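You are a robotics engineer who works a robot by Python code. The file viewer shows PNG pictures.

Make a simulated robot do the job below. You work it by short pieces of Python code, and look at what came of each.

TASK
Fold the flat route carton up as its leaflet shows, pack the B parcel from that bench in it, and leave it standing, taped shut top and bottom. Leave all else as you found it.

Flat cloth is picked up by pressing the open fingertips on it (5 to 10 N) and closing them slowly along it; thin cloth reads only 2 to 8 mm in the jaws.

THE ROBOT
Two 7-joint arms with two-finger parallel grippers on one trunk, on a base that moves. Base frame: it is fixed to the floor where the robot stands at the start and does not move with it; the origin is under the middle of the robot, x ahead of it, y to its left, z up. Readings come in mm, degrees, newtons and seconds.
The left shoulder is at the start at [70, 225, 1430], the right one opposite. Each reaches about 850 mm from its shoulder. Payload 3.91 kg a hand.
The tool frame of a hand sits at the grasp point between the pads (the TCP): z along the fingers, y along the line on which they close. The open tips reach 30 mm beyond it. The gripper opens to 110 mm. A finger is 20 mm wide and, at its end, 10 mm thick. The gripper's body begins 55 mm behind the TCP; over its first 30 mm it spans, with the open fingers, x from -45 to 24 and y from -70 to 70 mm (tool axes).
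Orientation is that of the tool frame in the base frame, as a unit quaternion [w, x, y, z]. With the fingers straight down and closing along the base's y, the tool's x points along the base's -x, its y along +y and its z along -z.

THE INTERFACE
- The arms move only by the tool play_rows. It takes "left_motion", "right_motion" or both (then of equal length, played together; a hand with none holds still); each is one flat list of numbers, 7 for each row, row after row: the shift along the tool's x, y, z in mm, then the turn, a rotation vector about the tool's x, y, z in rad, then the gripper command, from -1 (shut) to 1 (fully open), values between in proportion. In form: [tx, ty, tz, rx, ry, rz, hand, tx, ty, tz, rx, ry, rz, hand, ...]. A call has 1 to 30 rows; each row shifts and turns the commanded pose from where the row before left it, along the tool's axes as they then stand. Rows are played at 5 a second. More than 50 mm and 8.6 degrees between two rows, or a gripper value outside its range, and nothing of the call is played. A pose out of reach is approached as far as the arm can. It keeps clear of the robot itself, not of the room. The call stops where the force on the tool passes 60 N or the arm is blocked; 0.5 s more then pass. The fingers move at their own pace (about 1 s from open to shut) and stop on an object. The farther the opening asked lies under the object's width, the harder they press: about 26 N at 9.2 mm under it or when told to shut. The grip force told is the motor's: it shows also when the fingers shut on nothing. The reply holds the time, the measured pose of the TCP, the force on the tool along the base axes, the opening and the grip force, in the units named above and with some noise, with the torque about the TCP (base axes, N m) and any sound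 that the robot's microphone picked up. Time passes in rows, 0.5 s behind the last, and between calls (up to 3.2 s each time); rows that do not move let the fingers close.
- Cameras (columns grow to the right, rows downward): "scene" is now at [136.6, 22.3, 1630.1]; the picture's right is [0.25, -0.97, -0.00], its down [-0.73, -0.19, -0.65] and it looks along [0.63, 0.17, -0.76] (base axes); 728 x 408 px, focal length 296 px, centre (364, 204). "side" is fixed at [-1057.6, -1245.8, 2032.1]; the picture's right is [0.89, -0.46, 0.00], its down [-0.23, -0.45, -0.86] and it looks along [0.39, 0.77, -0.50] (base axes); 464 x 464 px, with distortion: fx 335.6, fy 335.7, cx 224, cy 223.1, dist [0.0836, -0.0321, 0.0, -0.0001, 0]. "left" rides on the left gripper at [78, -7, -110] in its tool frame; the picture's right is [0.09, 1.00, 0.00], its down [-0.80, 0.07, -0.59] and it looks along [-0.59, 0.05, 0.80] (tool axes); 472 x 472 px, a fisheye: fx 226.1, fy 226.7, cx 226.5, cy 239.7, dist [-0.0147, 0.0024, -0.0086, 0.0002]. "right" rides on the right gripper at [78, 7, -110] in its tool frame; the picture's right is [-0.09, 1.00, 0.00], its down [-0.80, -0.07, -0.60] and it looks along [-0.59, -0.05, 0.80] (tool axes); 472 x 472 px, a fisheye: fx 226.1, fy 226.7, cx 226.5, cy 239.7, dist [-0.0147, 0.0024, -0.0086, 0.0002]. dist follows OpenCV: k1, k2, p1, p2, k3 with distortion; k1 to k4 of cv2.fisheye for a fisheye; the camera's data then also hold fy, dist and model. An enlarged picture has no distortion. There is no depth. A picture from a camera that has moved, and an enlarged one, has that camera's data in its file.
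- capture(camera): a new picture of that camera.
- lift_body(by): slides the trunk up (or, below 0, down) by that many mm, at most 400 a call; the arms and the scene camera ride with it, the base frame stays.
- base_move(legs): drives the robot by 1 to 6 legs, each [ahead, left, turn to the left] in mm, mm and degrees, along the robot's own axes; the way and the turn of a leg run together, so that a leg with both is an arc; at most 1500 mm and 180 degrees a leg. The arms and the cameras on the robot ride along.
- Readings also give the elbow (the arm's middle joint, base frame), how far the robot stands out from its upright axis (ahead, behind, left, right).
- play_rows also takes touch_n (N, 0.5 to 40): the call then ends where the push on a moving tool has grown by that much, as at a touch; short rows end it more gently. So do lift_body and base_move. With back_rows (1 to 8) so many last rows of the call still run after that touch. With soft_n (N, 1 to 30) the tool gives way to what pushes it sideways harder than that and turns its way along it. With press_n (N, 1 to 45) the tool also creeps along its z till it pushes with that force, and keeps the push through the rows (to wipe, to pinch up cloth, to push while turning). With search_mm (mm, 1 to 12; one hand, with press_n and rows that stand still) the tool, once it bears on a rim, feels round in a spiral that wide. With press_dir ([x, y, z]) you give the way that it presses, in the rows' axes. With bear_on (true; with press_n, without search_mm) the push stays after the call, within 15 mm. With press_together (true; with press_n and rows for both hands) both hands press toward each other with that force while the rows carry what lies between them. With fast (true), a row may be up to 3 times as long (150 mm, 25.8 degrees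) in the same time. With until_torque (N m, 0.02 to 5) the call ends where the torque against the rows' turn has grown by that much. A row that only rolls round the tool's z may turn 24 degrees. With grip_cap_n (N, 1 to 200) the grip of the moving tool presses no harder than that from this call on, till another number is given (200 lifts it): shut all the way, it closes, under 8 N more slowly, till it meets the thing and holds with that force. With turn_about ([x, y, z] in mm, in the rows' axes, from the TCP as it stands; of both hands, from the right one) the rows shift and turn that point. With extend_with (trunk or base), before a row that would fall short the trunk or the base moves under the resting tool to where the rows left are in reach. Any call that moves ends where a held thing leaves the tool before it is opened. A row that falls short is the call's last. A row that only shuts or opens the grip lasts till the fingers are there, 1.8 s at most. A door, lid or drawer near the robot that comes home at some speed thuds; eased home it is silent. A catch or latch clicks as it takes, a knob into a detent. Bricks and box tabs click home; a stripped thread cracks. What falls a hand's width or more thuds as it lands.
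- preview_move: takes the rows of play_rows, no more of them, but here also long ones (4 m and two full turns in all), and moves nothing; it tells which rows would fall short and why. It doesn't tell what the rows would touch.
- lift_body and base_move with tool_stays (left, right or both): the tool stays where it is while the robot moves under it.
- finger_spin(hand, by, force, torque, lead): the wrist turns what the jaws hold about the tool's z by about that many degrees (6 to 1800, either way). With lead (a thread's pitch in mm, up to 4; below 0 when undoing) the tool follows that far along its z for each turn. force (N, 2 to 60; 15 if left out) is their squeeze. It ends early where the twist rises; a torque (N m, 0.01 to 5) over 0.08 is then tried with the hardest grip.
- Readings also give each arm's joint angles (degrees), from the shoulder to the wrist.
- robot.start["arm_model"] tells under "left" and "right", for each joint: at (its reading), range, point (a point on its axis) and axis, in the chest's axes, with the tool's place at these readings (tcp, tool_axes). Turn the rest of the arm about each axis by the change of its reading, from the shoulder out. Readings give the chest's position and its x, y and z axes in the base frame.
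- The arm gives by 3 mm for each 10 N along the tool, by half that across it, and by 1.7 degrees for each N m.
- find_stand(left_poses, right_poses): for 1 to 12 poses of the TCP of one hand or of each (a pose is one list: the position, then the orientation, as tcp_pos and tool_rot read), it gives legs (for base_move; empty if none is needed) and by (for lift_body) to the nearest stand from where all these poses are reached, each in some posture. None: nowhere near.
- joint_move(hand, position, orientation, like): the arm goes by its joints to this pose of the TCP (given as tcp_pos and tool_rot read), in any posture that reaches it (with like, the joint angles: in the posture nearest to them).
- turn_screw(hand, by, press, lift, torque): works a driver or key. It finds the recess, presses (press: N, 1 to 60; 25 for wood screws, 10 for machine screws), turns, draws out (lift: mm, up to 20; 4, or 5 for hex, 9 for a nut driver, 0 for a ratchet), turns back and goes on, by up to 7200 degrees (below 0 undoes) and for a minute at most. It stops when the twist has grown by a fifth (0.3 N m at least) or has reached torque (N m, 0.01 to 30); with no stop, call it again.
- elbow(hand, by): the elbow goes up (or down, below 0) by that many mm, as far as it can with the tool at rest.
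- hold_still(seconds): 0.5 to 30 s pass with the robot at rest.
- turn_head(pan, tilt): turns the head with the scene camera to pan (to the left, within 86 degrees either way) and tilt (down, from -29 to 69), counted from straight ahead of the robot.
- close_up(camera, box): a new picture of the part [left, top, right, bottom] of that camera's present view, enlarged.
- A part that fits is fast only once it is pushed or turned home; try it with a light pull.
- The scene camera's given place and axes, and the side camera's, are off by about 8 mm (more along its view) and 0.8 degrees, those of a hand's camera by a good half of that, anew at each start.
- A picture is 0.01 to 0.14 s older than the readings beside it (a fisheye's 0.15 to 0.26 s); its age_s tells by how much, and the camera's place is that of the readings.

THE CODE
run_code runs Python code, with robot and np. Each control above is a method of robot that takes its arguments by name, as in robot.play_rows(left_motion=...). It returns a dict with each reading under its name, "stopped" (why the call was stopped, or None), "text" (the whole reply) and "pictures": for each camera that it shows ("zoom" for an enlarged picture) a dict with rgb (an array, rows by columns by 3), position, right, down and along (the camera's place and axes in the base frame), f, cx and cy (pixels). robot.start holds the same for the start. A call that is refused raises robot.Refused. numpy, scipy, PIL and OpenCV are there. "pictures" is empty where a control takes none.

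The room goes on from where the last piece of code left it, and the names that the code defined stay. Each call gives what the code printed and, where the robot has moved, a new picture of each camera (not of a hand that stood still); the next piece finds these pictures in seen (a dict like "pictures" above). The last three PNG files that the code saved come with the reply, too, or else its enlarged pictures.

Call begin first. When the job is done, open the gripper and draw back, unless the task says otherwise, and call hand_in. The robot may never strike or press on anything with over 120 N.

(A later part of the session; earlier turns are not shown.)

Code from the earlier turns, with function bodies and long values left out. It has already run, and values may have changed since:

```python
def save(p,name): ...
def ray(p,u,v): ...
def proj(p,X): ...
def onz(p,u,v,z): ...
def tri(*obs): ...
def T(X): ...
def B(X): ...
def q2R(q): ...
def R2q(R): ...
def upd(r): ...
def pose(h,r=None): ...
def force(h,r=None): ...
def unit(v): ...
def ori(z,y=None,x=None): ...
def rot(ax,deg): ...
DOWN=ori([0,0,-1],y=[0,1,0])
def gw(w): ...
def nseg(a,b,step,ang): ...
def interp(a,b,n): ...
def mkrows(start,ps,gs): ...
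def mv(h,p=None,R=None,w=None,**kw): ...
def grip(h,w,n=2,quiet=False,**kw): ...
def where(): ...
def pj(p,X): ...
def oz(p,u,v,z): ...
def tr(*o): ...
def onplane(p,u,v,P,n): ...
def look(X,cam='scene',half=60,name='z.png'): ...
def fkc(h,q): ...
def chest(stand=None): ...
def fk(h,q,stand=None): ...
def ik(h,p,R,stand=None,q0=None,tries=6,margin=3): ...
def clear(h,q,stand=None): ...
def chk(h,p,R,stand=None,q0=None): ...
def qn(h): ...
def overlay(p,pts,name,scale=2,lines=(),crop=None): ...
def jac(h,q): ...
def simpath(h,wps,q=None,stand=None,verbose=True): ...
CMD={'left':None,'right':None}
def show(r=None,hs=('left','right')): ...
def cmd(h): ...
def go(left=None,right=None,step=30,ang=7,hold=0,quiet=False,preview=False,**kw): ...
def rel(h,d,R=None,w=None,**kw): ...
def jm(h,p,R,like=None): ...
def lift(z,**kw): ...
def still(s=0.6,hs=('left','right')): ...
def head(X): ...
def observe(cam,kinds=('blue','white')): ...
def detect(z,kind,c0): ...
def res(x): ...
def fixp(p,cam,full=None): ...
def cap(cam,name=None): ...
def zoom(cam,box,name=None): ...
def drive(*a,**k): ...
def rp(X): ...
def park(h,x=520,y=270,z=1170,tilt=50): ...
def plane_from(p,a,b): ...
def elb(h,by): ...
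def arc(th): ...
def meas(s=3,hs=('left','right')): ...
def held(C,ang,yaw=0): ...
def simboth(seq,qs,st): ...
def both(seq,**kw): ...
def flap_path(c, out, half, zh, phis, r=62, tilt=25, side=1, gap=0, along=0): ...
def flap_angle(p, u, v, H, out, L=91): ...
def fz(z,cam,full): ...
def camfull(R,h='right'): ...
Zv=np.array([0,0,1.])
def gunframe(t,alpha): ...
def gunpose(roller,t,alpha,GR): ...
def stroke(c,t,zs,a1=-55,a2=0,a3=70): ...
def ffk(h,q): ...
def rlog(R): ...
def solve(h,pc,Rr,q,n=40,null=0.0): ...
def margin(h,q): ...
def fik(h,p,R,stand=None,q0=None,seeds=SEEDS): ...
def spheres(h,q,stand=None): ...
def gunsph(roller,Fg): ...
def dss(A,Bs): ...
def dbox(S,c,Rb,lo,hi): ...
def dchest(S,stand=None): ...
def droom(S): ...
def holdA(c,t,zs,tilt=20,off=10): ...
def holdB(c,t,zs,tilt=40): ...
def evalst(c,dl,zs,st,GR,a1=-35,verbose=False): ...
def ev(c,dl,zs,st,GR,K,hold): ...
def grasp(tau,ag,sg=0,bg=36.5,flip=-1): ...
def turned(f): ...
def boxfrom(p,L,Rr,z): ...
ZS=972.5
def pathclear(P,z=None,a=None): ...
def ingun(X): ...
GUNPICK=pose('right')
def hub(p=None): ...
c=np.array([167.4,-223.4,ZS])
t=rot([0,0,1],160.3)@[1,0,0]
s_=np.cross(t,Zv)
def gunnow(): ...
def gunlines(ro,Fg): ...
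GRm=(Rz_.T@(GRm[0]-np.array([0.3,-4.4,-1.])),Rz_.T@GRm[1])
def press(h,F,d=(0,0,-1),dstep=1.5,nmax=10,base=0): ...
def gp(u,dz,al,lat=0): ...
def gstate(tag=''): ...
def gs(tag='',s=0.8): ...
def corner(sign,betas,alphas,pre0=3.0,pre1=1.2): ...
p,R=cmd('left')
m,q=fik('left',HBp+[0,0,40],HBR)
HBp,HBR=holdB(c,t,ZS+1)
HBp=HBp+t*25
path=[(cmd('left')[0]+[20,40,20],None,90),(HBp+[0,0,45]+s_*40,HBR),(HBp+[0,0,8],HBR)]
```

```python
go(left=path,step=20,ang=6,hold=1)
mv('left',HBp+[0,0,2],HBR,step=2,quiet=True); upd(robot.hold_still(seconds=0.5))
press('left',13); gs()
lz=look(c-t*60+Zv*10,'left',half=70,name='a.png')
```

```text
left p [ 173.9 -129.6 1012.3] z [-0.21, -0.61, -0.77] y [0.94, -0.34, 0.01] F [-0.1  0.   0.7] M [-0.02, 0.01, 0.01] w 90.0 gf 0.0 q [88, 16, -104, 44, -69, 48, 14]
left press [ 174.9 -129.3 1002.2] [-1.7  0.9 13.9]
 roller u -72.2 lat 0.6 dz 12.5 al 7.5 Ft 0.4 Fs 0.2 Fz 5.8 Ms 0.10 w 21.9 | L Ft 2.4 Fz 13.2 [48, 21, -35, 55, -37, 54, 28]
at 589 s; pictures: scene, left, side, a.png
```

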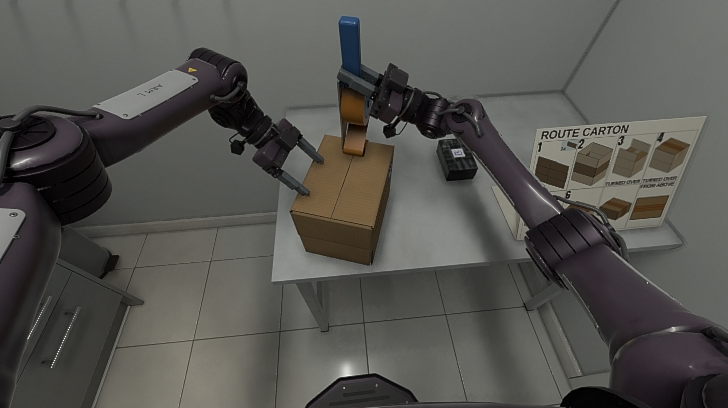

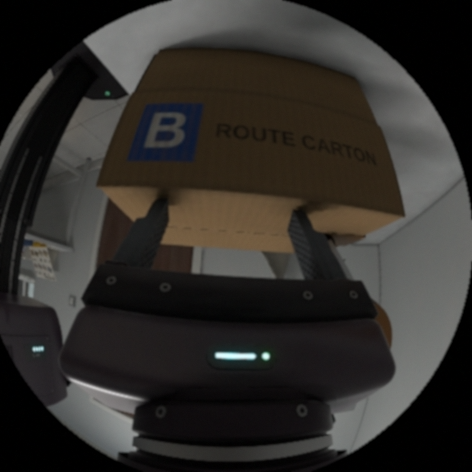

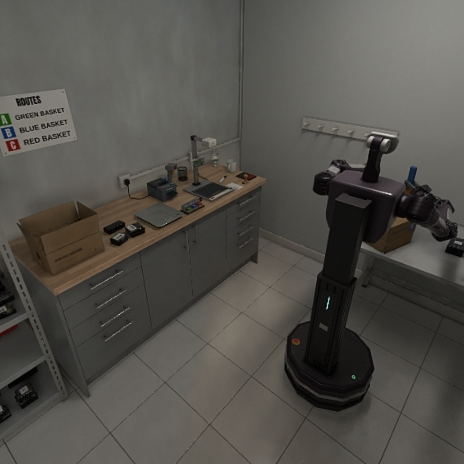

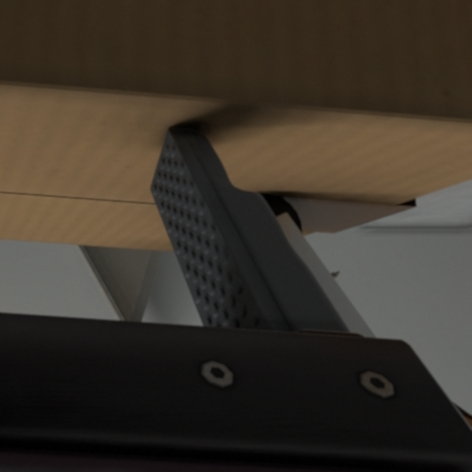

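```python
dzc=11.5
simpath('right',[gp(u,dzc,al) for u,al in ((-20,12),(40,18),(105,30))]+[gp(140,0,60),gp(140,-65,65)])
for u,al in ((-45,10),(-10,13),(30,17),(70,23),(105,30)):
    r=mv('right',*gp(u,dzc,al),step=4,ang=2,quiet=True); gs(str(u),0.6)
    f=force('right')[2]+3.9; dzc+=np.clip((f-8)/5,-1.5,1.5)
    if r['bad']: break
head(c+t*60); t9=look(c+t*20,half=75,name='a.png')
```

```text
sim right err 0.0 q [14, 38, -55, 105, -28, 36, -41] elb [-292.8 -598.6 1068.1] {'leaf': 162, 'table': 144, 'wall': 409} lim [80, 45, 92, 28, 47, 63, 131]
-45 roller u -46.3 lat -0.1 dz 13.8 al 10.9 Ft -1.0 Fs -0.0 Fz 8.4 Ms 0.03 w 21.9 | L Ft 1.7 Fz 14.9 [41, 23, -32, 67, -37, 49, 26]
-10 roller u -10.6 lat -0.4 dz 13.7 al 13.8 Ft -0.8 Fs -0.5 Fz 7.3 Ms -0.09 w 21.9 | L Ft 0.8 Fz 14.3 [34, 25, -30, 78, -35, 45, 25]
30 roller u 28.1 lat -0.6 dz 13.9 al 18.0 Ft -1.1 Fs 0.0 Fz 8.1 Ms -0.16 w 21.9 | L Ft 1.1 Fz 14.5 [27, 27, -29, 90, -33, 41, 22]
70 roller u 66.8 lat -1.6 dz 12.5 al 24.3 Ft -0.5 Fs 0.5 Fz 8.7 Ms -0.27 w 21.9 | L Ft 1.5 Fz 15.3 [20, 30, -30, 101, -31, 38, 16]
105 roller u 103.2 lat -0.3 dz 12.3 al 31.2 Ft 0.3 Fs 0.0 Fz 7.9 Ms -0.24 w 21.9 | L Ft 0.2 Fz 14.3 [15, 33, -33, 110, -29, 35, 8]
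at 608 s; pictures: scene, right, side, a.png
```

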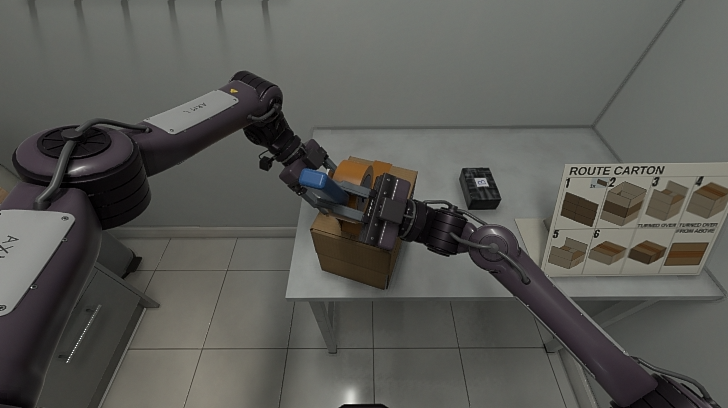

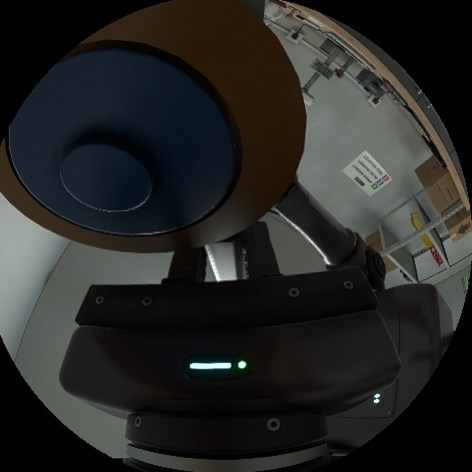

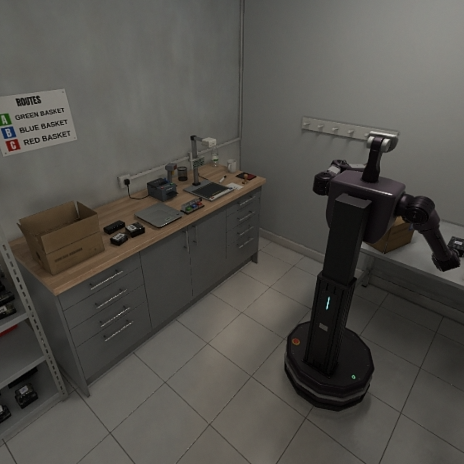

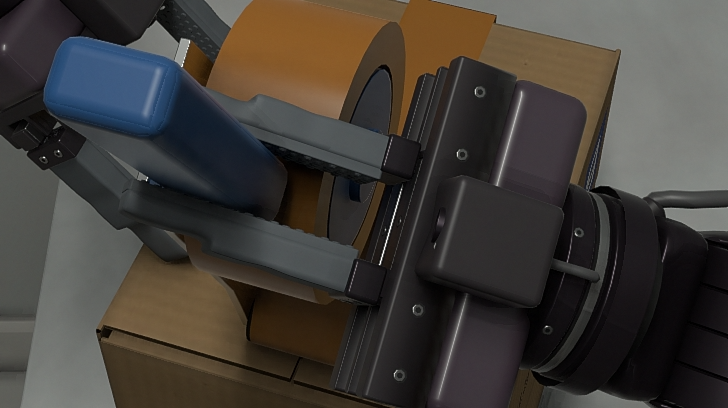

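```python
sb=oz(t9,293,377,ZS); print((sb-c)@t,(sb-c)@s_)
CC=corner(1,[90,75,61,59,40,20,0],[36,42,48,54,60,66,72],pre0=2.5,pre1=1.5)
print(CC)
go(right=[gp(*x) for x in CC[:1]],step=3,ang=2,quiet=True); gs('edge')
go(right=[gp(*x) for x in CC[1:4]],step=2,ang=2,quiet=True); gs('c60')
go(right=[gp(*x) for x in CC[4:6]],step=2,ang=2,quiet=True); gs('c20')
go(right=[gp(*x) for x in CC[6:]]+[gp(138,-12,75)],step=2,ang=2,quiet=True); gs('wall')
t9=look(c+t*130,half=65,name='a.png')
lz=look(c+t*135,'left',half=60,name='b.png')
```

```text
121.33166338497927 -0.44183485546402246
[(np.float64(121.5), np.float64(10.5), 36), (np.float64(124.17446346605938), np.float64(9.981233538320373), 42), (np.float64(126.43428457939605), np.float64(8.90168501932985), 48), (np.float64(133.73049778297545), np.float64(4.705010142685897), 54), (np.float64(136.11788640657207), np.float64(2.392165674105029), 60), (np.float64(137.635900479863), np.float64(-0.6748041621115544), 66), (np.float64(138.0), np.float64(-4.0), 72)]
edge roller u 119.2 lat -1.5 dz 12.2 al 37.6 Ft 0.5 Fs -0.5 Fz 8.0 Ms -0.43 w 21.9 | L Ft 0.7 Fz 14.6 [13, 35, -36, 114, -28, 34, 1]
c60 roller u 133.5 lat -1.7 dz 3.4 al 54.6 Ft 3.8 Fs -1.6 Fz 5.6 Ms -0.09 w 21.9 | L Ft -0.2 Fz 15.4 [12, 39, -44, 117, -28, 31, -20]
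c20 roller u 139.6 lat -1.4 dz -3.3 al 65.6 Ft 3.6 Fs 0.1 Fz 0.1 Ms 0.51 w 21.9 | L Ft 0.7 Fz 15.3 [13, 41, -50, 117, -28, 30, -34]
wall roller u 140.6 lat -1.5 dz -15.7 al 74.6 Ft 2.9 Fs -0.8 Fz -1.0 Ms 0.56 w 21.9 | L Ft -0.3 Fz 15.2 [14, 41, -55, 114, -29, 29, -47]
at 633 s; pictures: scene, right, side, a.png, b.png
```

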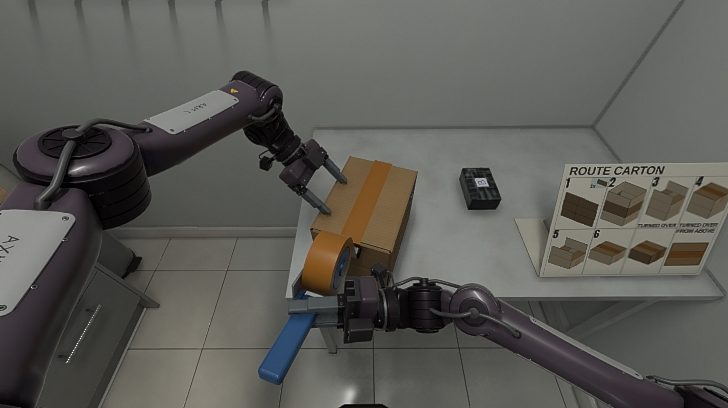

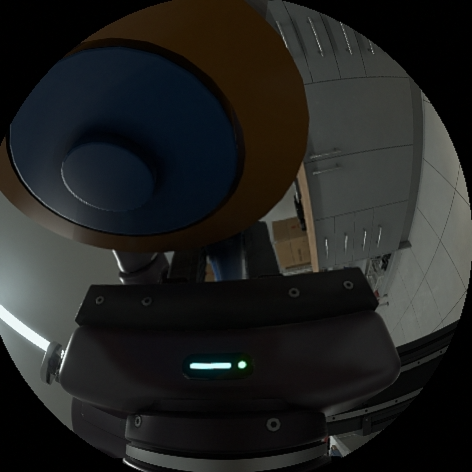

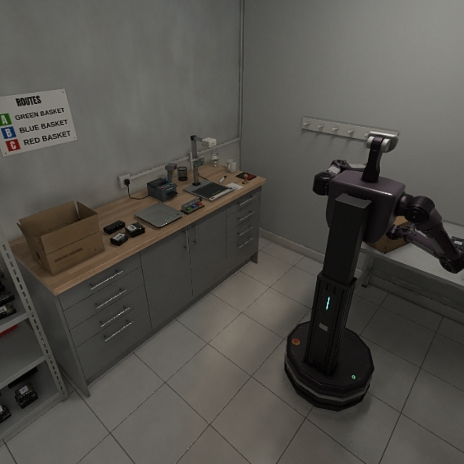

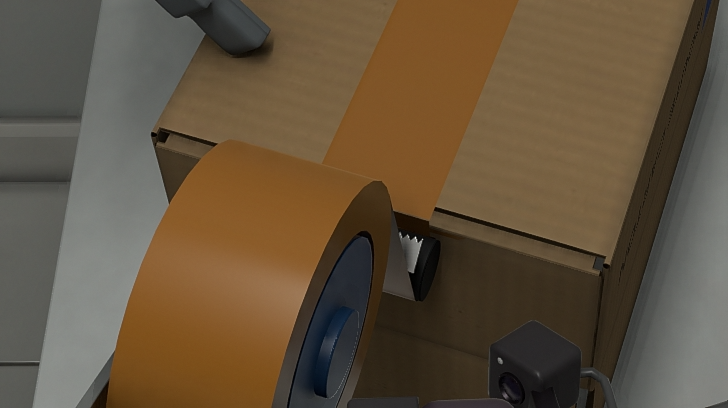

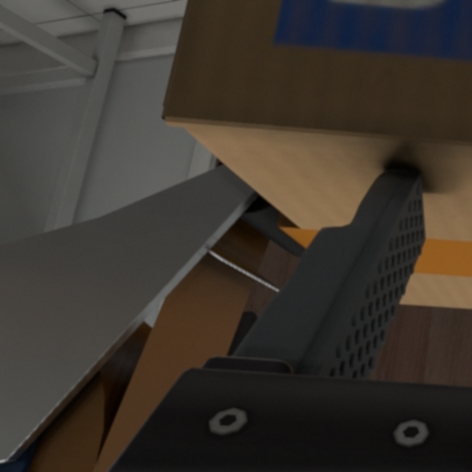

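```python
go(right=[gp(136,-14,78),gp(136,-35,80)],step=3,ang=2,quiet=True); gs('down35')
go(right=[gp(136,-60,80)],step=3,ang=2,quiet=True); gs('down60'); print(hub())
t9=look(c+t*130-Zv*30,half=65,name='a.png')
```

```text
down35 roller u 139.9 lat -0.0 dz -39.7 al 79.3 Ft 4.5 Fs 0.6 Fz 0.9 Ms 0.61 w 21.9 | L Ft -0.7 Fz 14.5 [15, 40, -59, 109, -29, 30, -55]
down60 roller u 138.8 lat -0.1 dz -64.0 al 79.3 Ft 5.2 Fs -0.1 Fz -0.2 Ms 0.62 w 21.9 | L Ft -1.1 Fz 14.5 [15, 39, -60, 105, -29, 32, -58]
([127.6, 139.2], [11, 47, 227, 188, 29858])
at 640 s; pictures: scene, right, side, a.png
```

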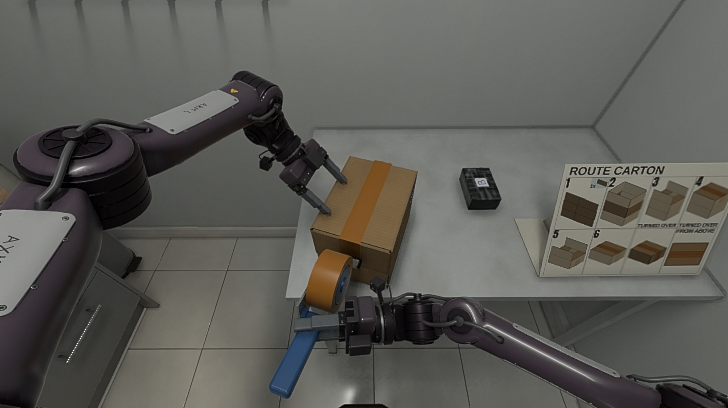

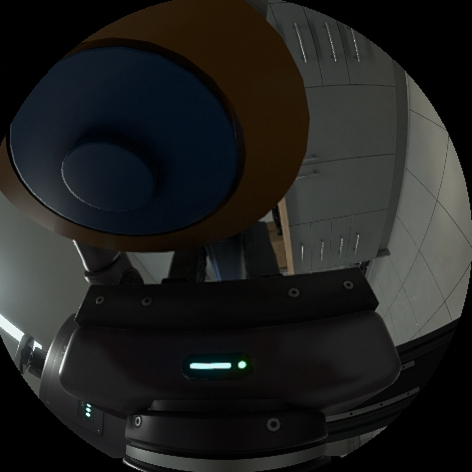

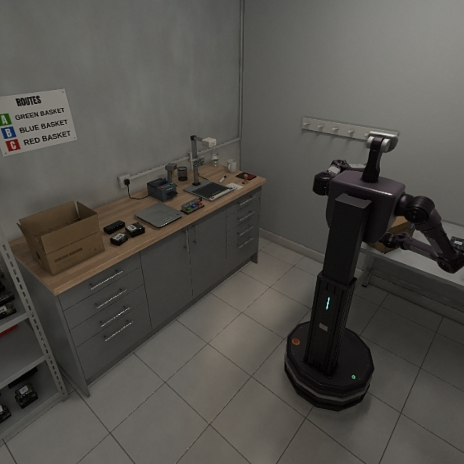

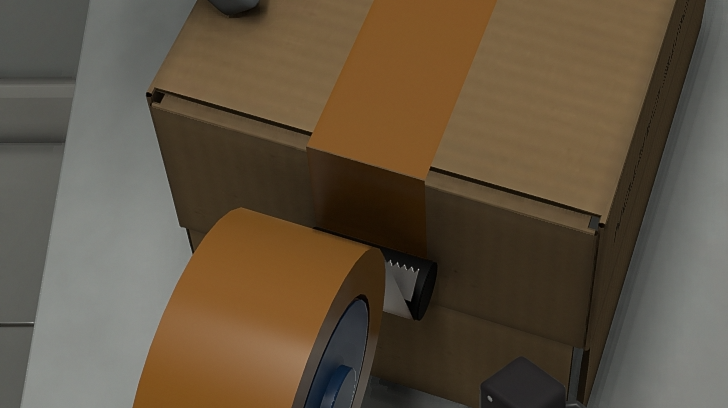

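```python
for al in (65,55,49,45):
    r=mv('right',*gp(138.5,-60,al),step=6,ang=2,hold=1); gs('al %d'%al)
    if r['bad'] or force('right')@t>7: break
t9=look(c+t*130-Zv*30,half=65,name='a.png')
lz=look(c+t*135,'left',half=60,name='b.png')
```

```text
right p [-108.7 -131.  1026.8] z [-0.06, 0.98, 0.19] y [-0.42, 0.14, -0.9] F [-1.3  1.4 -4. ] M [0.15, 0.51, -0.02] w 21.9 gf 26.4 q [12, 38, -53, 107, -30, 35, -41]
al 65 roller u 138.6 lat -2.2 dz -60.5 al 64.8 Ft 1.5 Fs -0.5 Fz 0.2 Ms 0.55 w 21.9 | L Ft -1.1 Fz 15.6 [12, 38, -53, 107, -30, 35, -41]
right p [ -87.7 -138.1 1051.3] z [-0.02, 0.97, 0.25] y [-0.56, 0.2, -0.81] F [-0.5  0.4 -4.3] M [0.15, 0.44, -0.02] w 21.9 gf 25.8 q [11, 37, -48, 108, -30, 37, -30]
al 55 roller u 138.8 lat -1.5 dz -61.1 al 54.9 Ft 1.7 Fs 0.9 Fz 0.3 Ms 0.50 w 21.9 | L Ft -0.1 Fz 14.9 [11, 37, -48, 108, -30, 37, -30]
right p [ -73.2 -142.7 1064.3] z [0.0, 0.96, 0.28] y [-0.63, 0.22, -0.74] F [-1.9  1.  -4.7] M [0.21, 0.63, -0.02] w 21.9 gf 26.4 q [10, 36, -46, 108, -30, 38, -23]
al 49 roller u 138.4 lat -1.5 dz -60.4 al 49.0 Ft 2.3 Fs -0.9 Fz -0.6 Ms 0.65 w 21.9 | L Ft -0.9 Fz 14.7 [10, 36, -46, 108, -30, 38, -23]
right p [ -62.4 -147.  1071.7] z [0.03, 0.95, 0.31] y [-0.68, 0.24, -0.69] F [-1.9  0.8 -4.5] M [0.17, 0.46, -0.02] w 21.9 gf 25.8 q [10, 35, -44, 107, -30, 38, -19]
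al 45 roller u 138.0 lat -1.9 dz -60.8 al 45.0 Ft 2.2 Fs -0.4 Fz -0.2 Ms 0.53 w 21.9 | L Ft 0.0 Fz 15.0 [10, 35, -44, 107, -30, 38, -19]
at 649 s; pictures: scene, right, side, a.png, b.png
```

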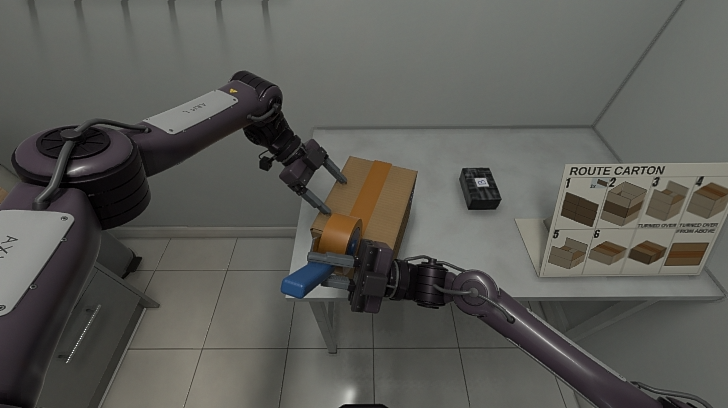

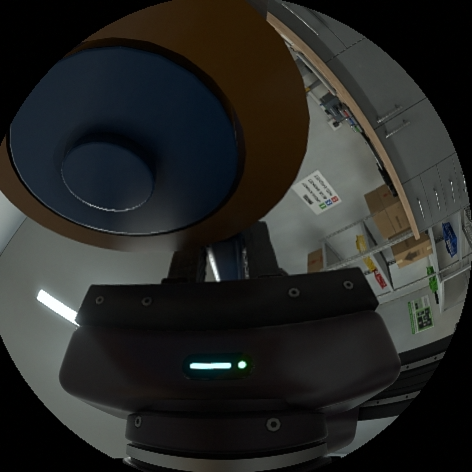

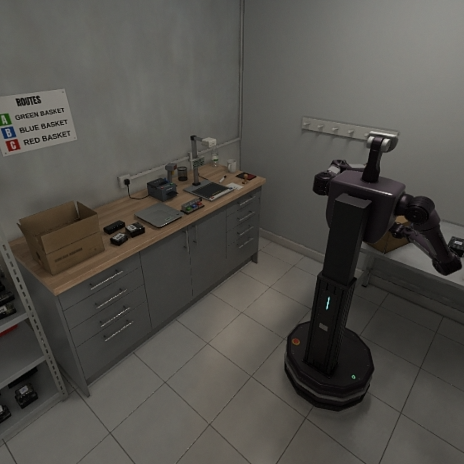

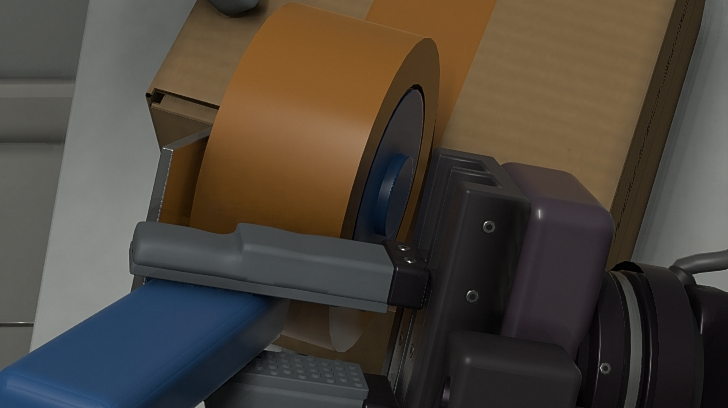

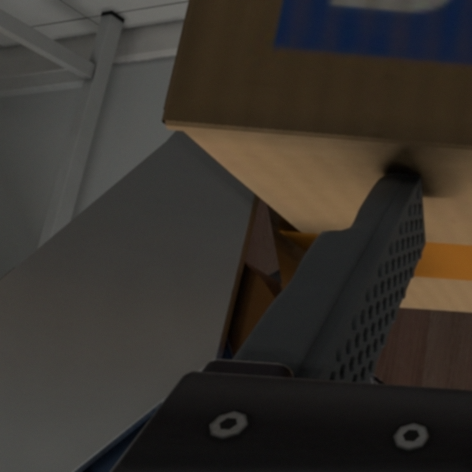

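```python
for al in (42,39,36):
    r=mv('right',*gp(138.5,-60,al),step=6,ang=1.5,hold=1); gs('al %d'%al); print(hub())
    if r['bad'] or force('right')@t>5.5: break
```

```text
right p [ -54.9 -147.7 1076.8] z [0.04, 0.94, 0.33] y [-0.72, 0.26, -0.65] F [-3.3  1.1 -3.5] M [0.18, 0.61, -0.06] w 21.9 gf 25.8 q [9, 34, -42, 107, -30, 39, -15]
   !! ['heard: snap']
al 42 roller u 139.8 lat 0.6 dz -61.3 al 41.7 Ft 3.3 Fs 0.3 Fz 0.7 Ms 0.62 w 21.9 | L Ft -0.5 Fz 15.8 [9, 34, -42, 107, -30, 39, -15]
([123.2, 137.5], [11, 46, 227, 185, 29994])
right p [ -49.  -151.3 1082.2] z [0.06, 0.94, 0.34] y [-0.75, 0.26, -0.61] F [-5.7  2.9 -1.9] M [0.26, 0.76, -0.11] w 21.9 gf 25.4 q [9, 34, -41, 107, -30, 39, -12]
al 39 roller u 142.0 lat -1.1 dz -60.6 al 38.6 Ft 5.3 Fs 0.0 Fz 1.0 Ms 0.72 w 21.9 | L Ft -1.7 Fz 14.7 [9, 34, -41, 107, -30, 39, -12]
([123.5, 139.1], [11, 47, 226, 186, 30397])
right p [ -42.7 -153.4 1089.5] z [0.07, 0.93, 0.35] y [-0.78, 0.27, -0.56] F [-9.9  1.2  1.8] M [0.06, 0.85, -0.13] w 21.9 gf 25.7 q [8, 33, -39, 106, -30, 39, -8]
al 36 roller u 145.9 lat -0.5 dz -58.4 al 35.2 Ft 9.7 Fs -1.4 Fz 5.6 Ms 0.83 w 21.9 | L Ft -3.9 Fz 13.7 [8, 33, -39, 106, -30, 39, -8]
([124.2, 140.4], [11, 47, 228, 186, 30743])
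at 654 s; pictures: scene, right, side
```

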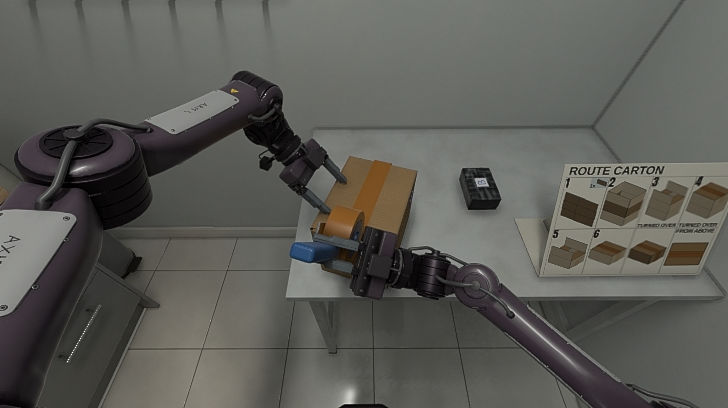

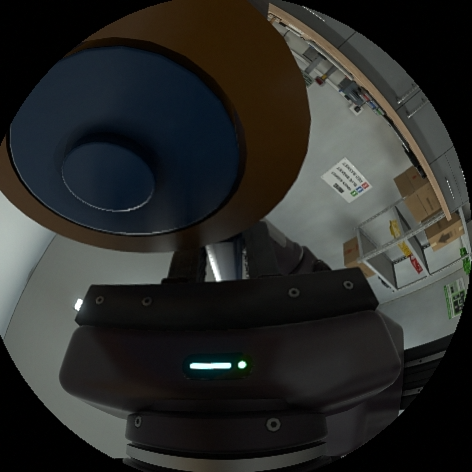

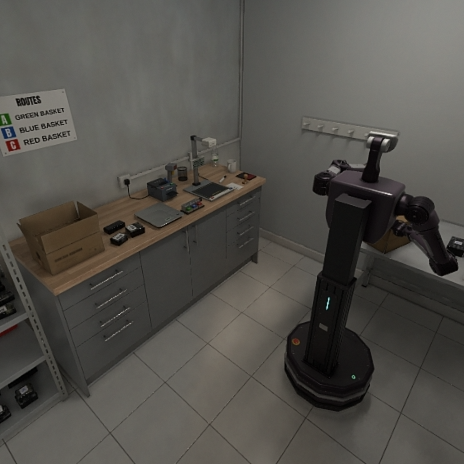

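```python
go(right=[gp(152,-60,38),gp(175,-60,55),gp(185,-60,78)],step=6,ang=3,hold=1); gs('off')
t9=look(c+t*130-Zv*30,half=75,name='a.png')
```

```text
right p [-171.8 -110.7  988.6] z [-0.09, 0.99, 0.09] y [-0.22, 0.07, -0.97] F [ 0.3 -1.2 -3.5] M [0.03, 0.31, 0.02] w 21.9 gf 26.1 q [10, 39, -61, 110, -27, 28, -60]
off roller u 183.0 lat -4.2 dz -61.4 al 77.9 Ft -0.3 Fs -0.4 Fz -0.6 Ms 0.27 w 21.9 | L Ft -0.2 Fz 15.2 [10, 39, -61, 110, -27, 28, -60]
at 662 s; pictures: scene, right, side, a.png
```

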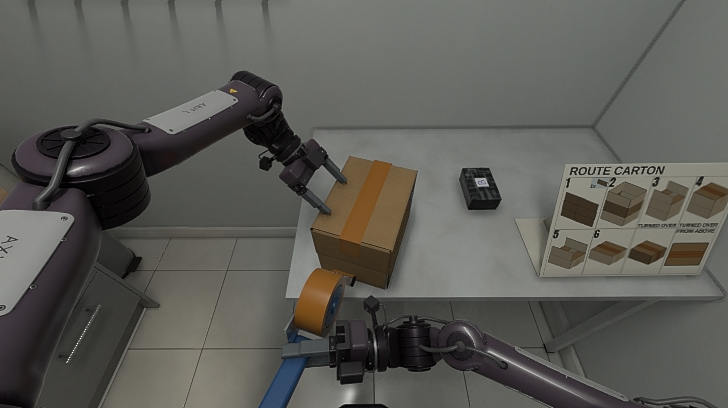

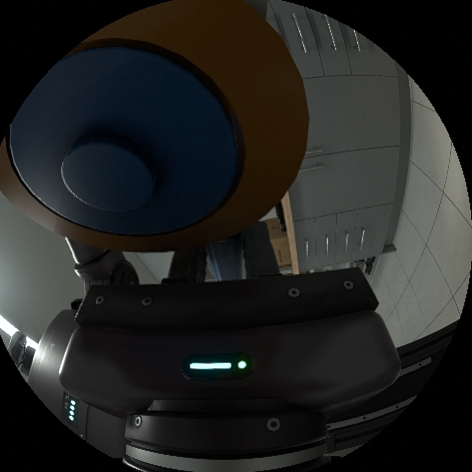

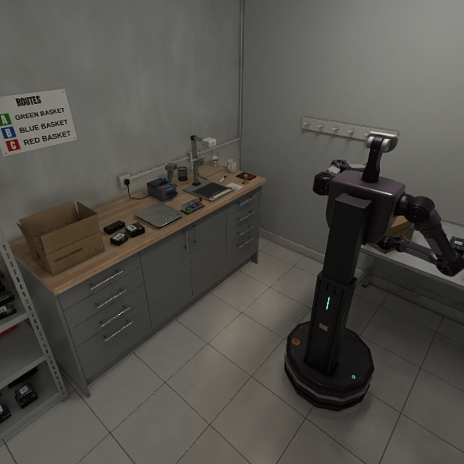

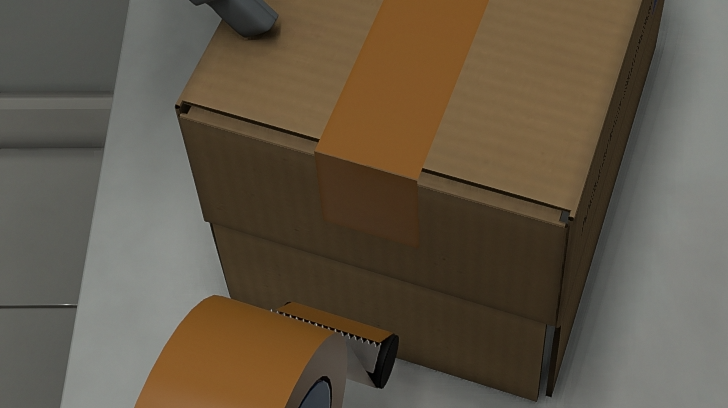

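```python
p,R=cmd('left'); go(left=[(p+[0,0,25],None),(p+[0,0,60]+s_*120,None)],step=15,quiet=True)
lift(1435)
p,R=cmd('right'); _,Rt=gunpose(c,t,-35,GRm)
W_=[(p+[60,-120,60],gunpose(c,t,40,GRm)[1]),(np.array([150,-345,1215.]),Rt)]
simpath('right',W_); go(right=W_,preview=True,ang=8.4,step=45)
head(c); t10=look(c,half=80,name='a.png')
```

```text
at (array([-428.8, -202.1]), -0.29999999999999716, 1429.0) None
sim right err 0.0 q [11, 27, -10, 86, -36, 37, 65] elb [-294.8 -560.3 1168.2] {'leaf': 196, 'table': 245, 'wall': 395} lim [62, 50, 89, 31, 48, 63, 107]
every row is in reach
at 669 s; pictures: scene, right, left, side, a.png
```

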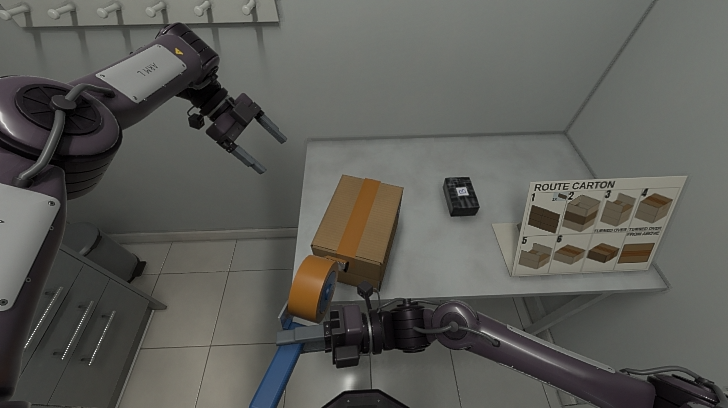

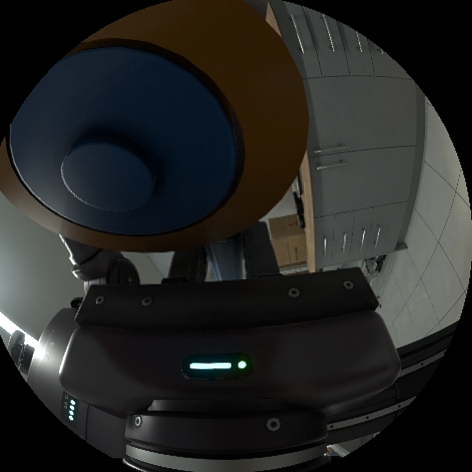

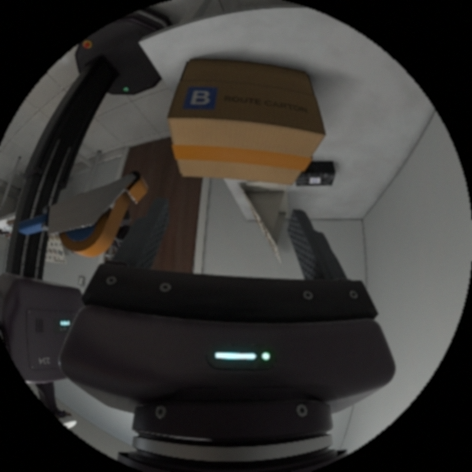

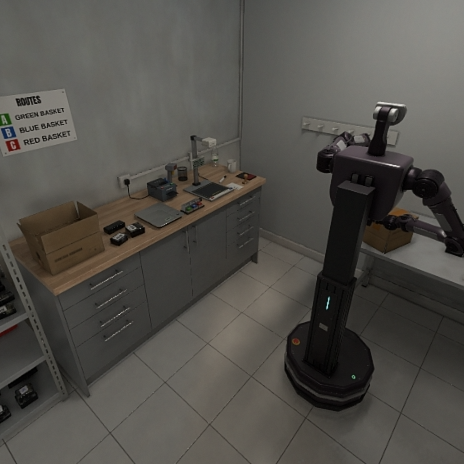

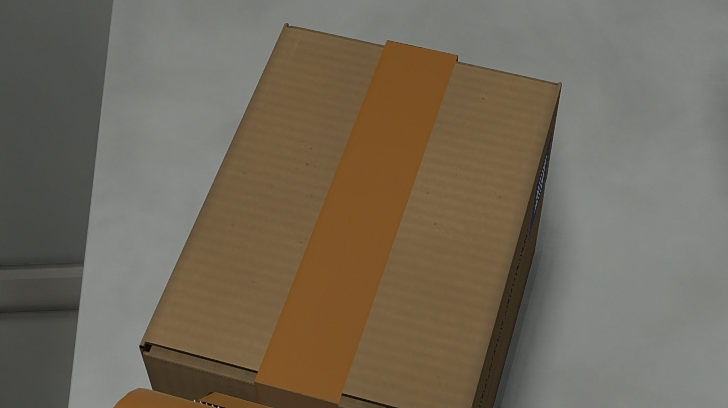

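```python
W_=[(p+[80,-30,5],None),(p+[140,-130,60],gunpose(c,t,40,GRm)[1]),(np.array([150,-345,1215.]),Rt)]
r=go(right=W_,step=20,ang=5); print(hub())
park('left',x=500,y=280,z=1200,tilt=55)
P=[(-290,-260),(-100,-380)]; print(pathclear(P))
for x in P: drive(*x)
SH=np.array([-15,230,0.]); pT=GUNPICK[0]+SH; RgT=GUNPICK[1]
p,R=cmd('right'); pe=np.array([476,-662,1000.]); mid=interp((p,R),(pe,RgT),2)[0]
print(p); simpath('right',[(mid[0]+[0,0,20],mid[1]),(pe,RgT)])
```

```text
right p [ 151.4 -346.1 1215.2] z [0.54, 0.77, 0.34] y [-0.76, 0.28, 0.59] F [-0.4  0.9 -3.7] M [-0.04, -0.05, 0.0] w 21.9 gf 26.1 q [9, 23, -4, 88, -43, 35, 61]
([122.5, 140.5], [10, 47, 227, 186, 30458])
left p [  71.    75.5 1198. ] z [0.82, -0.0, -0.58] y [-0.0, 1.0, -0.0] F [-1.3  0.3 -0.9] M [0.04, -0.02, 0.0] w 89.8 gf 0.0 q [-11, 45, 8, 133, -43, -53, 76]
{'lleaf': 526, 'ltable': 390, 'lwall': 297, 'rleaf': 71, 'rtable': 313, 'rwall': 190, 'leg': 344}
at (array([-290.1, -258.4]), -0.09999999999999787, 1430.4) None
at (array([-102. , -376.4]), -0.09999999999999787, 1430.9) None
[ 479.7 -521.6 1214.4]
sim right err 0.0 q [28, 16, -29, 70, 16, -94, 82] elb [ 116.7 -676.1 1181.8] {'leaf': 57, 'table': 171, 'wall': 144} lim [61, 36, 118, 33, 42, 21, 90]
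at 685 s; pictures: scene, right, left, side
```

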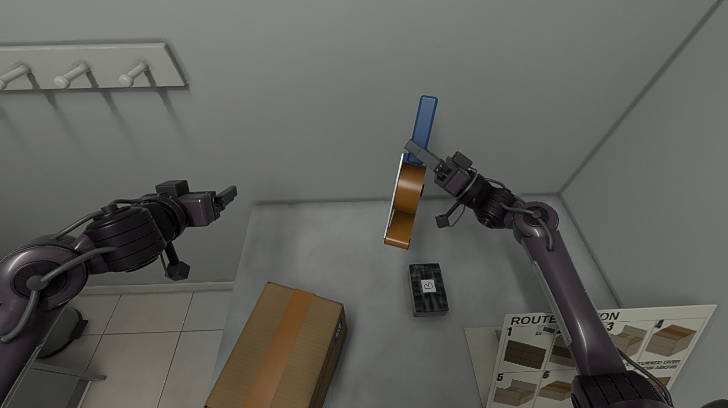

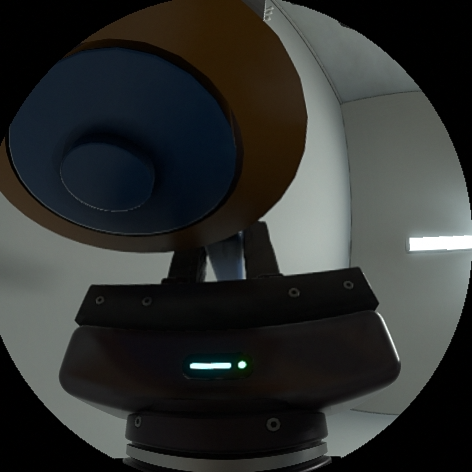

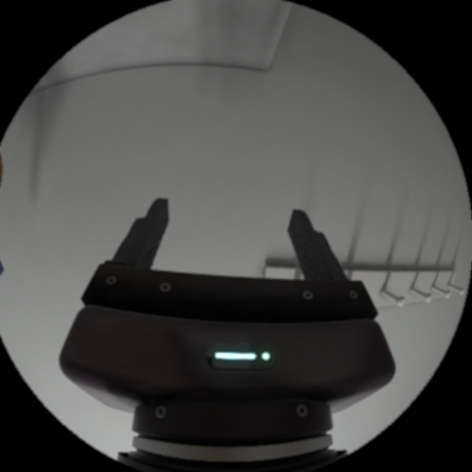

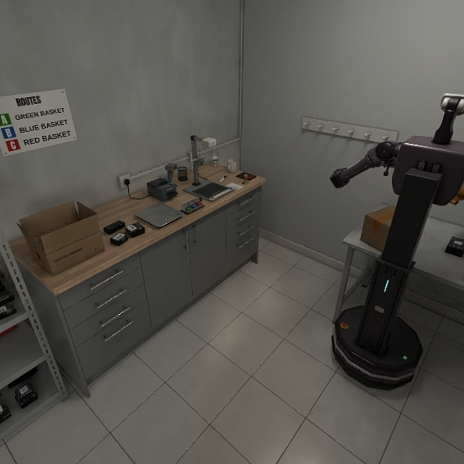

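```python
mv('right',mid[0]+[0,0,20],mid[1],ang=5,step=20,quiet=True); print(droom(spheres('right',qn('right'))))
mv('right',pe,RgT,ang=5,step=20); print(droom(spheres('right',qn('right'))))
drive(-35,-385)
simpath('right',[(pT+[0,0,100],RgT)])
mv('right',pT+[0,0,100],RgT,step=20,quiet=True); print(droom(spheres('right',qn('right'),(-35,-385,0,1385))))
lift(1385); show(hs=('right',))
r=mv('right',pT+[0,0,10],RgT,step=10,hold=2); meas(1,('right',)); print(hub(),droom(spheres('right',qn('right'))))
```

```text
{'leaf': 96, 'table': 303, 'wall': 224}
right p [ 475.  -663.1 1000.6] z [0.07, -0.42, -0.9] y [0.98, 0.18, -0.0] F [-0.8 -0.6 -4.5] M [-0.27, -0.14, 0.01] w 21.9 gf 25.8 q [26, 17, -28, 74, 16, -95, 84]
{'leaf': 80, 'table': 225, 'wall': 151}
at (array([ -36.6, -385.2]), -0.1999999999999993, 1429.9) None
sim right err 0.0 q [33, 9, -28, 46, 13, -77, 86] elb [ 208.  -650.1 1192. ] {'leaf': 65, 'table': 84, 'wall': 60} lim [93, 32, 119, 44, 69, 23, 86]
{'leaf': 34, 'table': 92, 'wall': 66}
at (array([ -36.9, -385.3]), -0.1999999999999993, 1387.7) None
right p [ 557.  -674.   868.8] z [0.07, -0.42, -0.9] y [0.98, 0.17, -0.0] F [-0.3 -0.4 -3.4] M [-0.26, -0.18, 0.02] w 21.9 gf 26.4 q [30, 10, -28, 51, 14, -79, 86]
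right p [ 559.9 -676.5  822.7] z [0.07, -0.42, -0.9] y [0.98, 0.17, -0.0] F [ 0.  -0.4 -3.8] M [-0.27, -0.11, 0.0] w 21.9 gf 26.1 q [35, 6, -28, 35, 13, -69, 88]
   right [ 559.5 -676.7  822.2] F [0.29, -0.34, -4.8] M [-0.274, -0.114, 0.0]
([122.6, 141.9], [8, 46, 229, 187, 32700]) {'leaf': 51, 'table': 50, 'wall': 67}
at 701 s; pictures: scene, right, left, side
```

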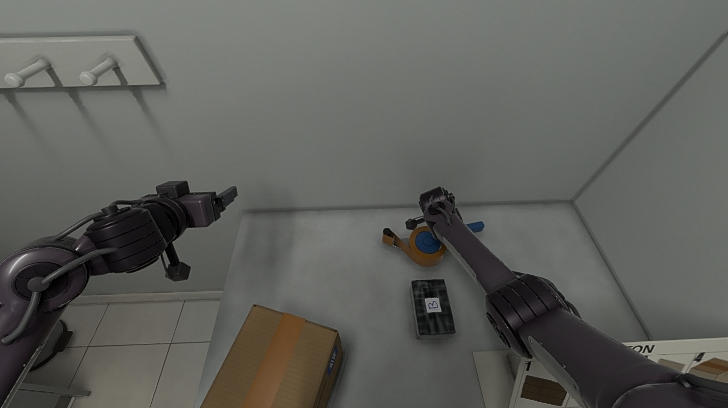

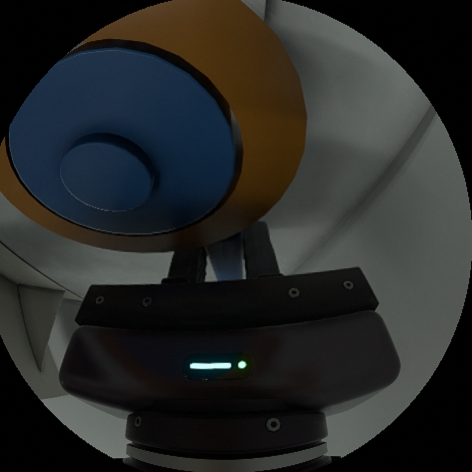

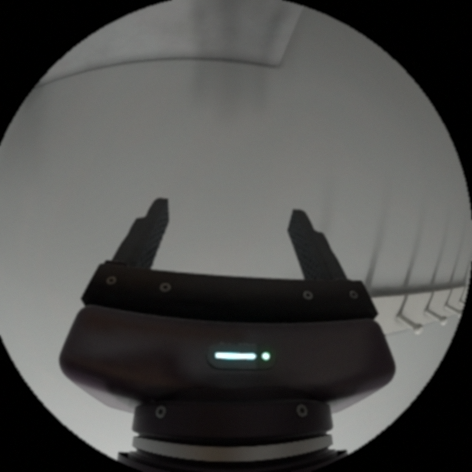

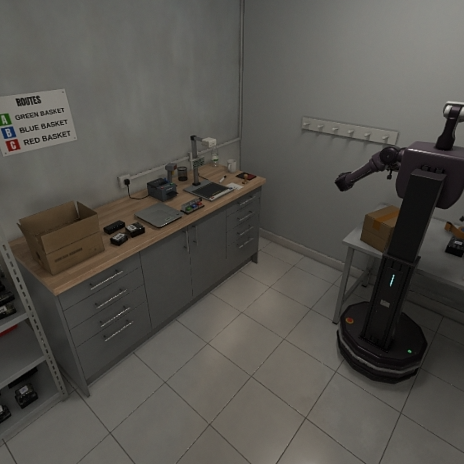

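```python
mv('right',pT+[0,0,2],RgT,step=2,quiet=True)
for k in range(6):
    upd(robot.hold_still(seconds=0.8))
    if force('right')[2]>-1.2: break
    rel('right',[0,0,-1],quiet=True)
show(hs=('right',)); GUNT=pose('right')
grip('right',50,n=3); refT=cap('right')
rel('right',[0,0,60],step=10,quiet=True)
lift(1435)
rel('right',[-30,20,60],step=20,quiet=True)
Rvw=ori(unit([-0.15,0.55,-0.82]),x=[0,1,0.5])
m,q=fik('right',[470,-470,1010],rot([0,0,1],10)@ori([0,0.2,-1],x=[-0.6,0.8,0])); print(m,q)
Rvw=ori([0,0.25,-1],x=[-0.7,0.7,0]); simpath('right',[([500,-430,990],Rvw)])
mv('right',[500,-430,990],Rvw,step=20,hold=3)
fw=look(c-t*128-Zv*40,'right',half=60,name='a.png')
```

```text
right p [ 559.8 -675.4  813.5] z [0.07, -0.42, -0.9] y [0.98, 0.17, -0.0] F [-0.1  0.   0.1] M [-0.22, -0.12, -0.01] w 21.9 gf 26.3 q [36, 5, -28, 31, 12, -66, 88]
right p [ 560.4 -675.4  811.3] z [0.07, -0.42, -0.9] y [0.98, 0.17, -0.0] F [-1.5  0.9 -0.2] M [0.01, -0.01, 0.01] w 49.7 gf 0.0 q [37, 5, -28, 29, 12, -65, 88]
at (array([ -36.9, -385.3]), -0.1999999999999993, 1431.3) None
9.34553242003065 [  92.8   19.3 -128.1   80.5  -44.3   15.1 -162.7]
sim right err 0.0 q [19, -16, -3, 73, -1, -92, 54] elb [ 143.3 -527.9 1166.5] {'leaf': 55, 'table': 153, 'wall': 103} lim [84, 7, 119, 66, 67, 22, 90]
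right p [ 497.7 -428.1  990. ] z [-0.0, 0.25, -0.97] y [0.69, 0.7, 0.18] F [-0.3 -0.9  0.5] M [-0.01, 0.01, 0.0] w 49.8 gf 0.1 q [28, -12, 6, 63, -74, -89, 118]
at 719 s; pictures: scene, right, left, side, a.png
```

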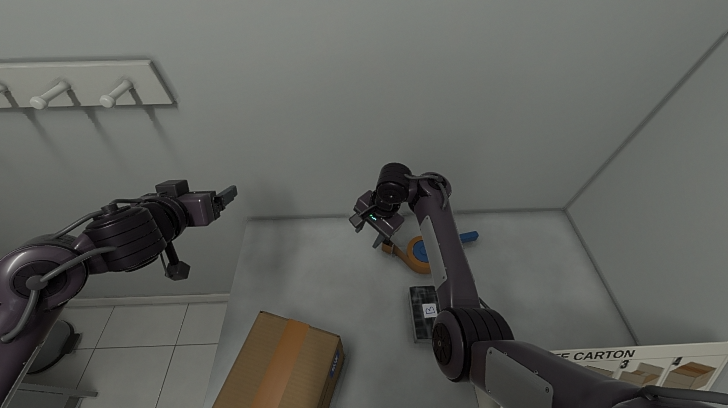

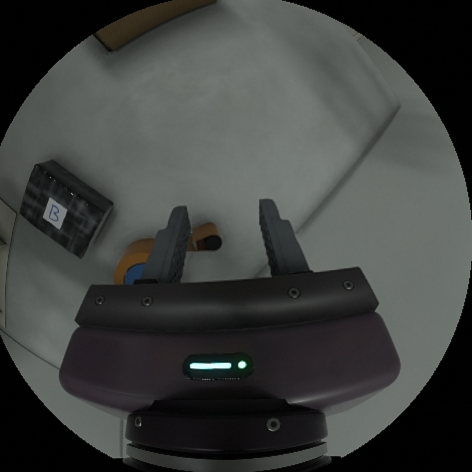

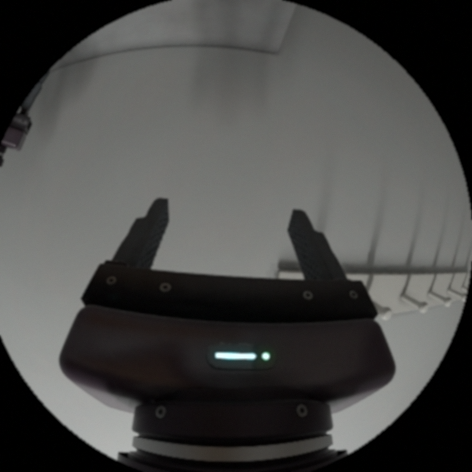

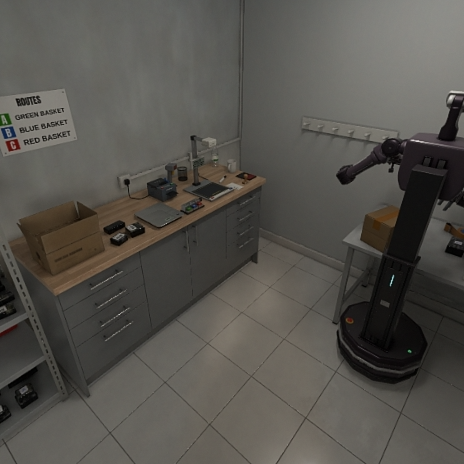

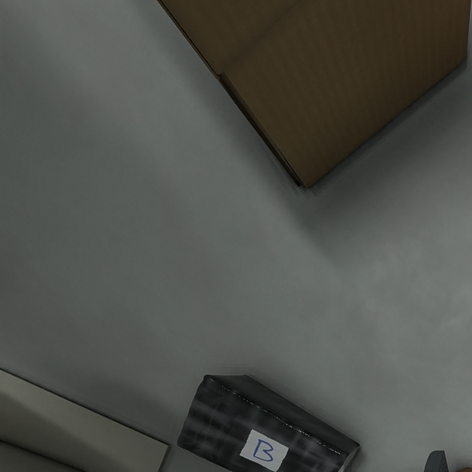

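```python
mv('right',[470,-560,1080],rot([0,1,0],-35)@DOWN,step=25,quiet=True)
P=[(-100,-385),(-330,-250)]; print(pathclear(P))
for x in P: drive(*x)
park('right',x=500,y=280,z=1150,tilt=50)
def sq(P,ang,half):
    Rr=rot(-s_,ang); P=np.array(P,float)
    return (P+s_*(half+30),Rr@ori(-s_,x=t)),(P-s_*(half+30),Rr@ori(s_,x=t))
cz=lambda z: np.array([c[0],c[1],z])
for d in (430,500,560):
  for tz in (1200,1280,1360):
    st=(*(c+t*d)[:2],-19.7,tz); o=[]
    for i,h in enumerate(('left','right')):
        q=None; ms=[]; rm=[]
        for P_,a_,hf in ((cz(895),0,130),(cz(895),0,94),(cz(985),0,94),(cz(985),90,94),(cz(985),180,94),(cz(857),180,94)):
            m,q=fik(h,*sq(P_,a_,hf)[i],st,q0=q); ms.append(round(m)); rm.append(droom(spheres(h,q,st))['leaf'])
        o.append((ms,min(rm),np.round(q).astype(int).tolist()))
    print(d,tz,o)
```

```text
{'lleaf': 524, 'ltable': 387, 'lwall': 233, 'rleaf': 111, 'rtable': 304, 'rwall': 225, 'leg': 330}
at (array([ -96.3, -391. ]), 0.0, 1431.2) None
at (array([-327.5, -242.7]), -0.09999999999999787, 1432.8) None
right p [ 171.5 -524.3 1152.6] z [0.76, -0.0, -0.65] y [0.0, 1.0, 0.0] F [-0.5  0.  -0.7] M [-0.03, -0.03, 0.0] w 49.8 gf 0.1 q [-12, 25, 11, 127, -42, -58, 55]
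430 1200 [([37, 35, 32, 40, 39, 53], 554, [31, 55, -63, 85, -31, 59, -63]), ([37, 35, 32, 40, 39, 53], 63, [31, 55, -63, 85, -31, 59, -63])]
430 1280 [([40, 36, 34, 51, 50, 49], 554, [34, 45, -74, 67, -30, 66, -71]), ([40, 36, 34, 51, 50, 49], 63, [34, 45, -73, 67, -30, 66, -71])]
430 1360 [([34, 35, 36, 53, 52, 28], 554, [36, 31, -86, 43, -16, 78, -67]), ([34, 35, 36, 53, 52, 28], 63, [36, 31, -86, 43, -16, 78, -68])]
500 1200 [([33, 33, 30, 51, 54, 49], 554, [45, 46, -72, 69, -31, 66, -61]), ([33, 33, 30, 51, 54, 50], 63, [45, 46, -72, 69, -31, 65, -61])]
500 1280 [([37, 35, 32, 53, 52, 34], 554, [45, 35, -83, 49, -23, 75, -63]), ([37, 35, 32, 52, 52, 34], 63, [45, 35, -83, 49, -23, 75, -63])]
500 1360 [([11, 14, 34, 46, 45, -110], 554, [41, 15, -90, 13, 0, 91, -49]), ([11, 14, 34, 46, 45, -110], 63, [41, 15, -90, 14, 0, 90, -49])]
560 1200 [([33, 32, 29, 51, 50, 36], 554, [54, 36, -82, 51, -24, 74, -54]), ([33, 32, 29, 51, 51, 36], 63, [54, 36, -82, 51, -24, 74, -54])]
560 1280 [([15, 17, 31, 46, 45, 6], 554, [49, 19, -90, 21, 0, 88, -41]), ([15, 17, 31, 46, 45, 6], 63, [49, 19, -90, 21, -1, 88, -41])]
560 1360 [([-131, -124, 20, 29, 29, -145], 554, [40, 21, -99, 24, 54, 88, 2]), ([-130, -124, 20, 29, 29, -174], 91, [38, 19, -86, 21, 52, 85, 1])]
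at 727 s; pictures: scene, right, left, side
```

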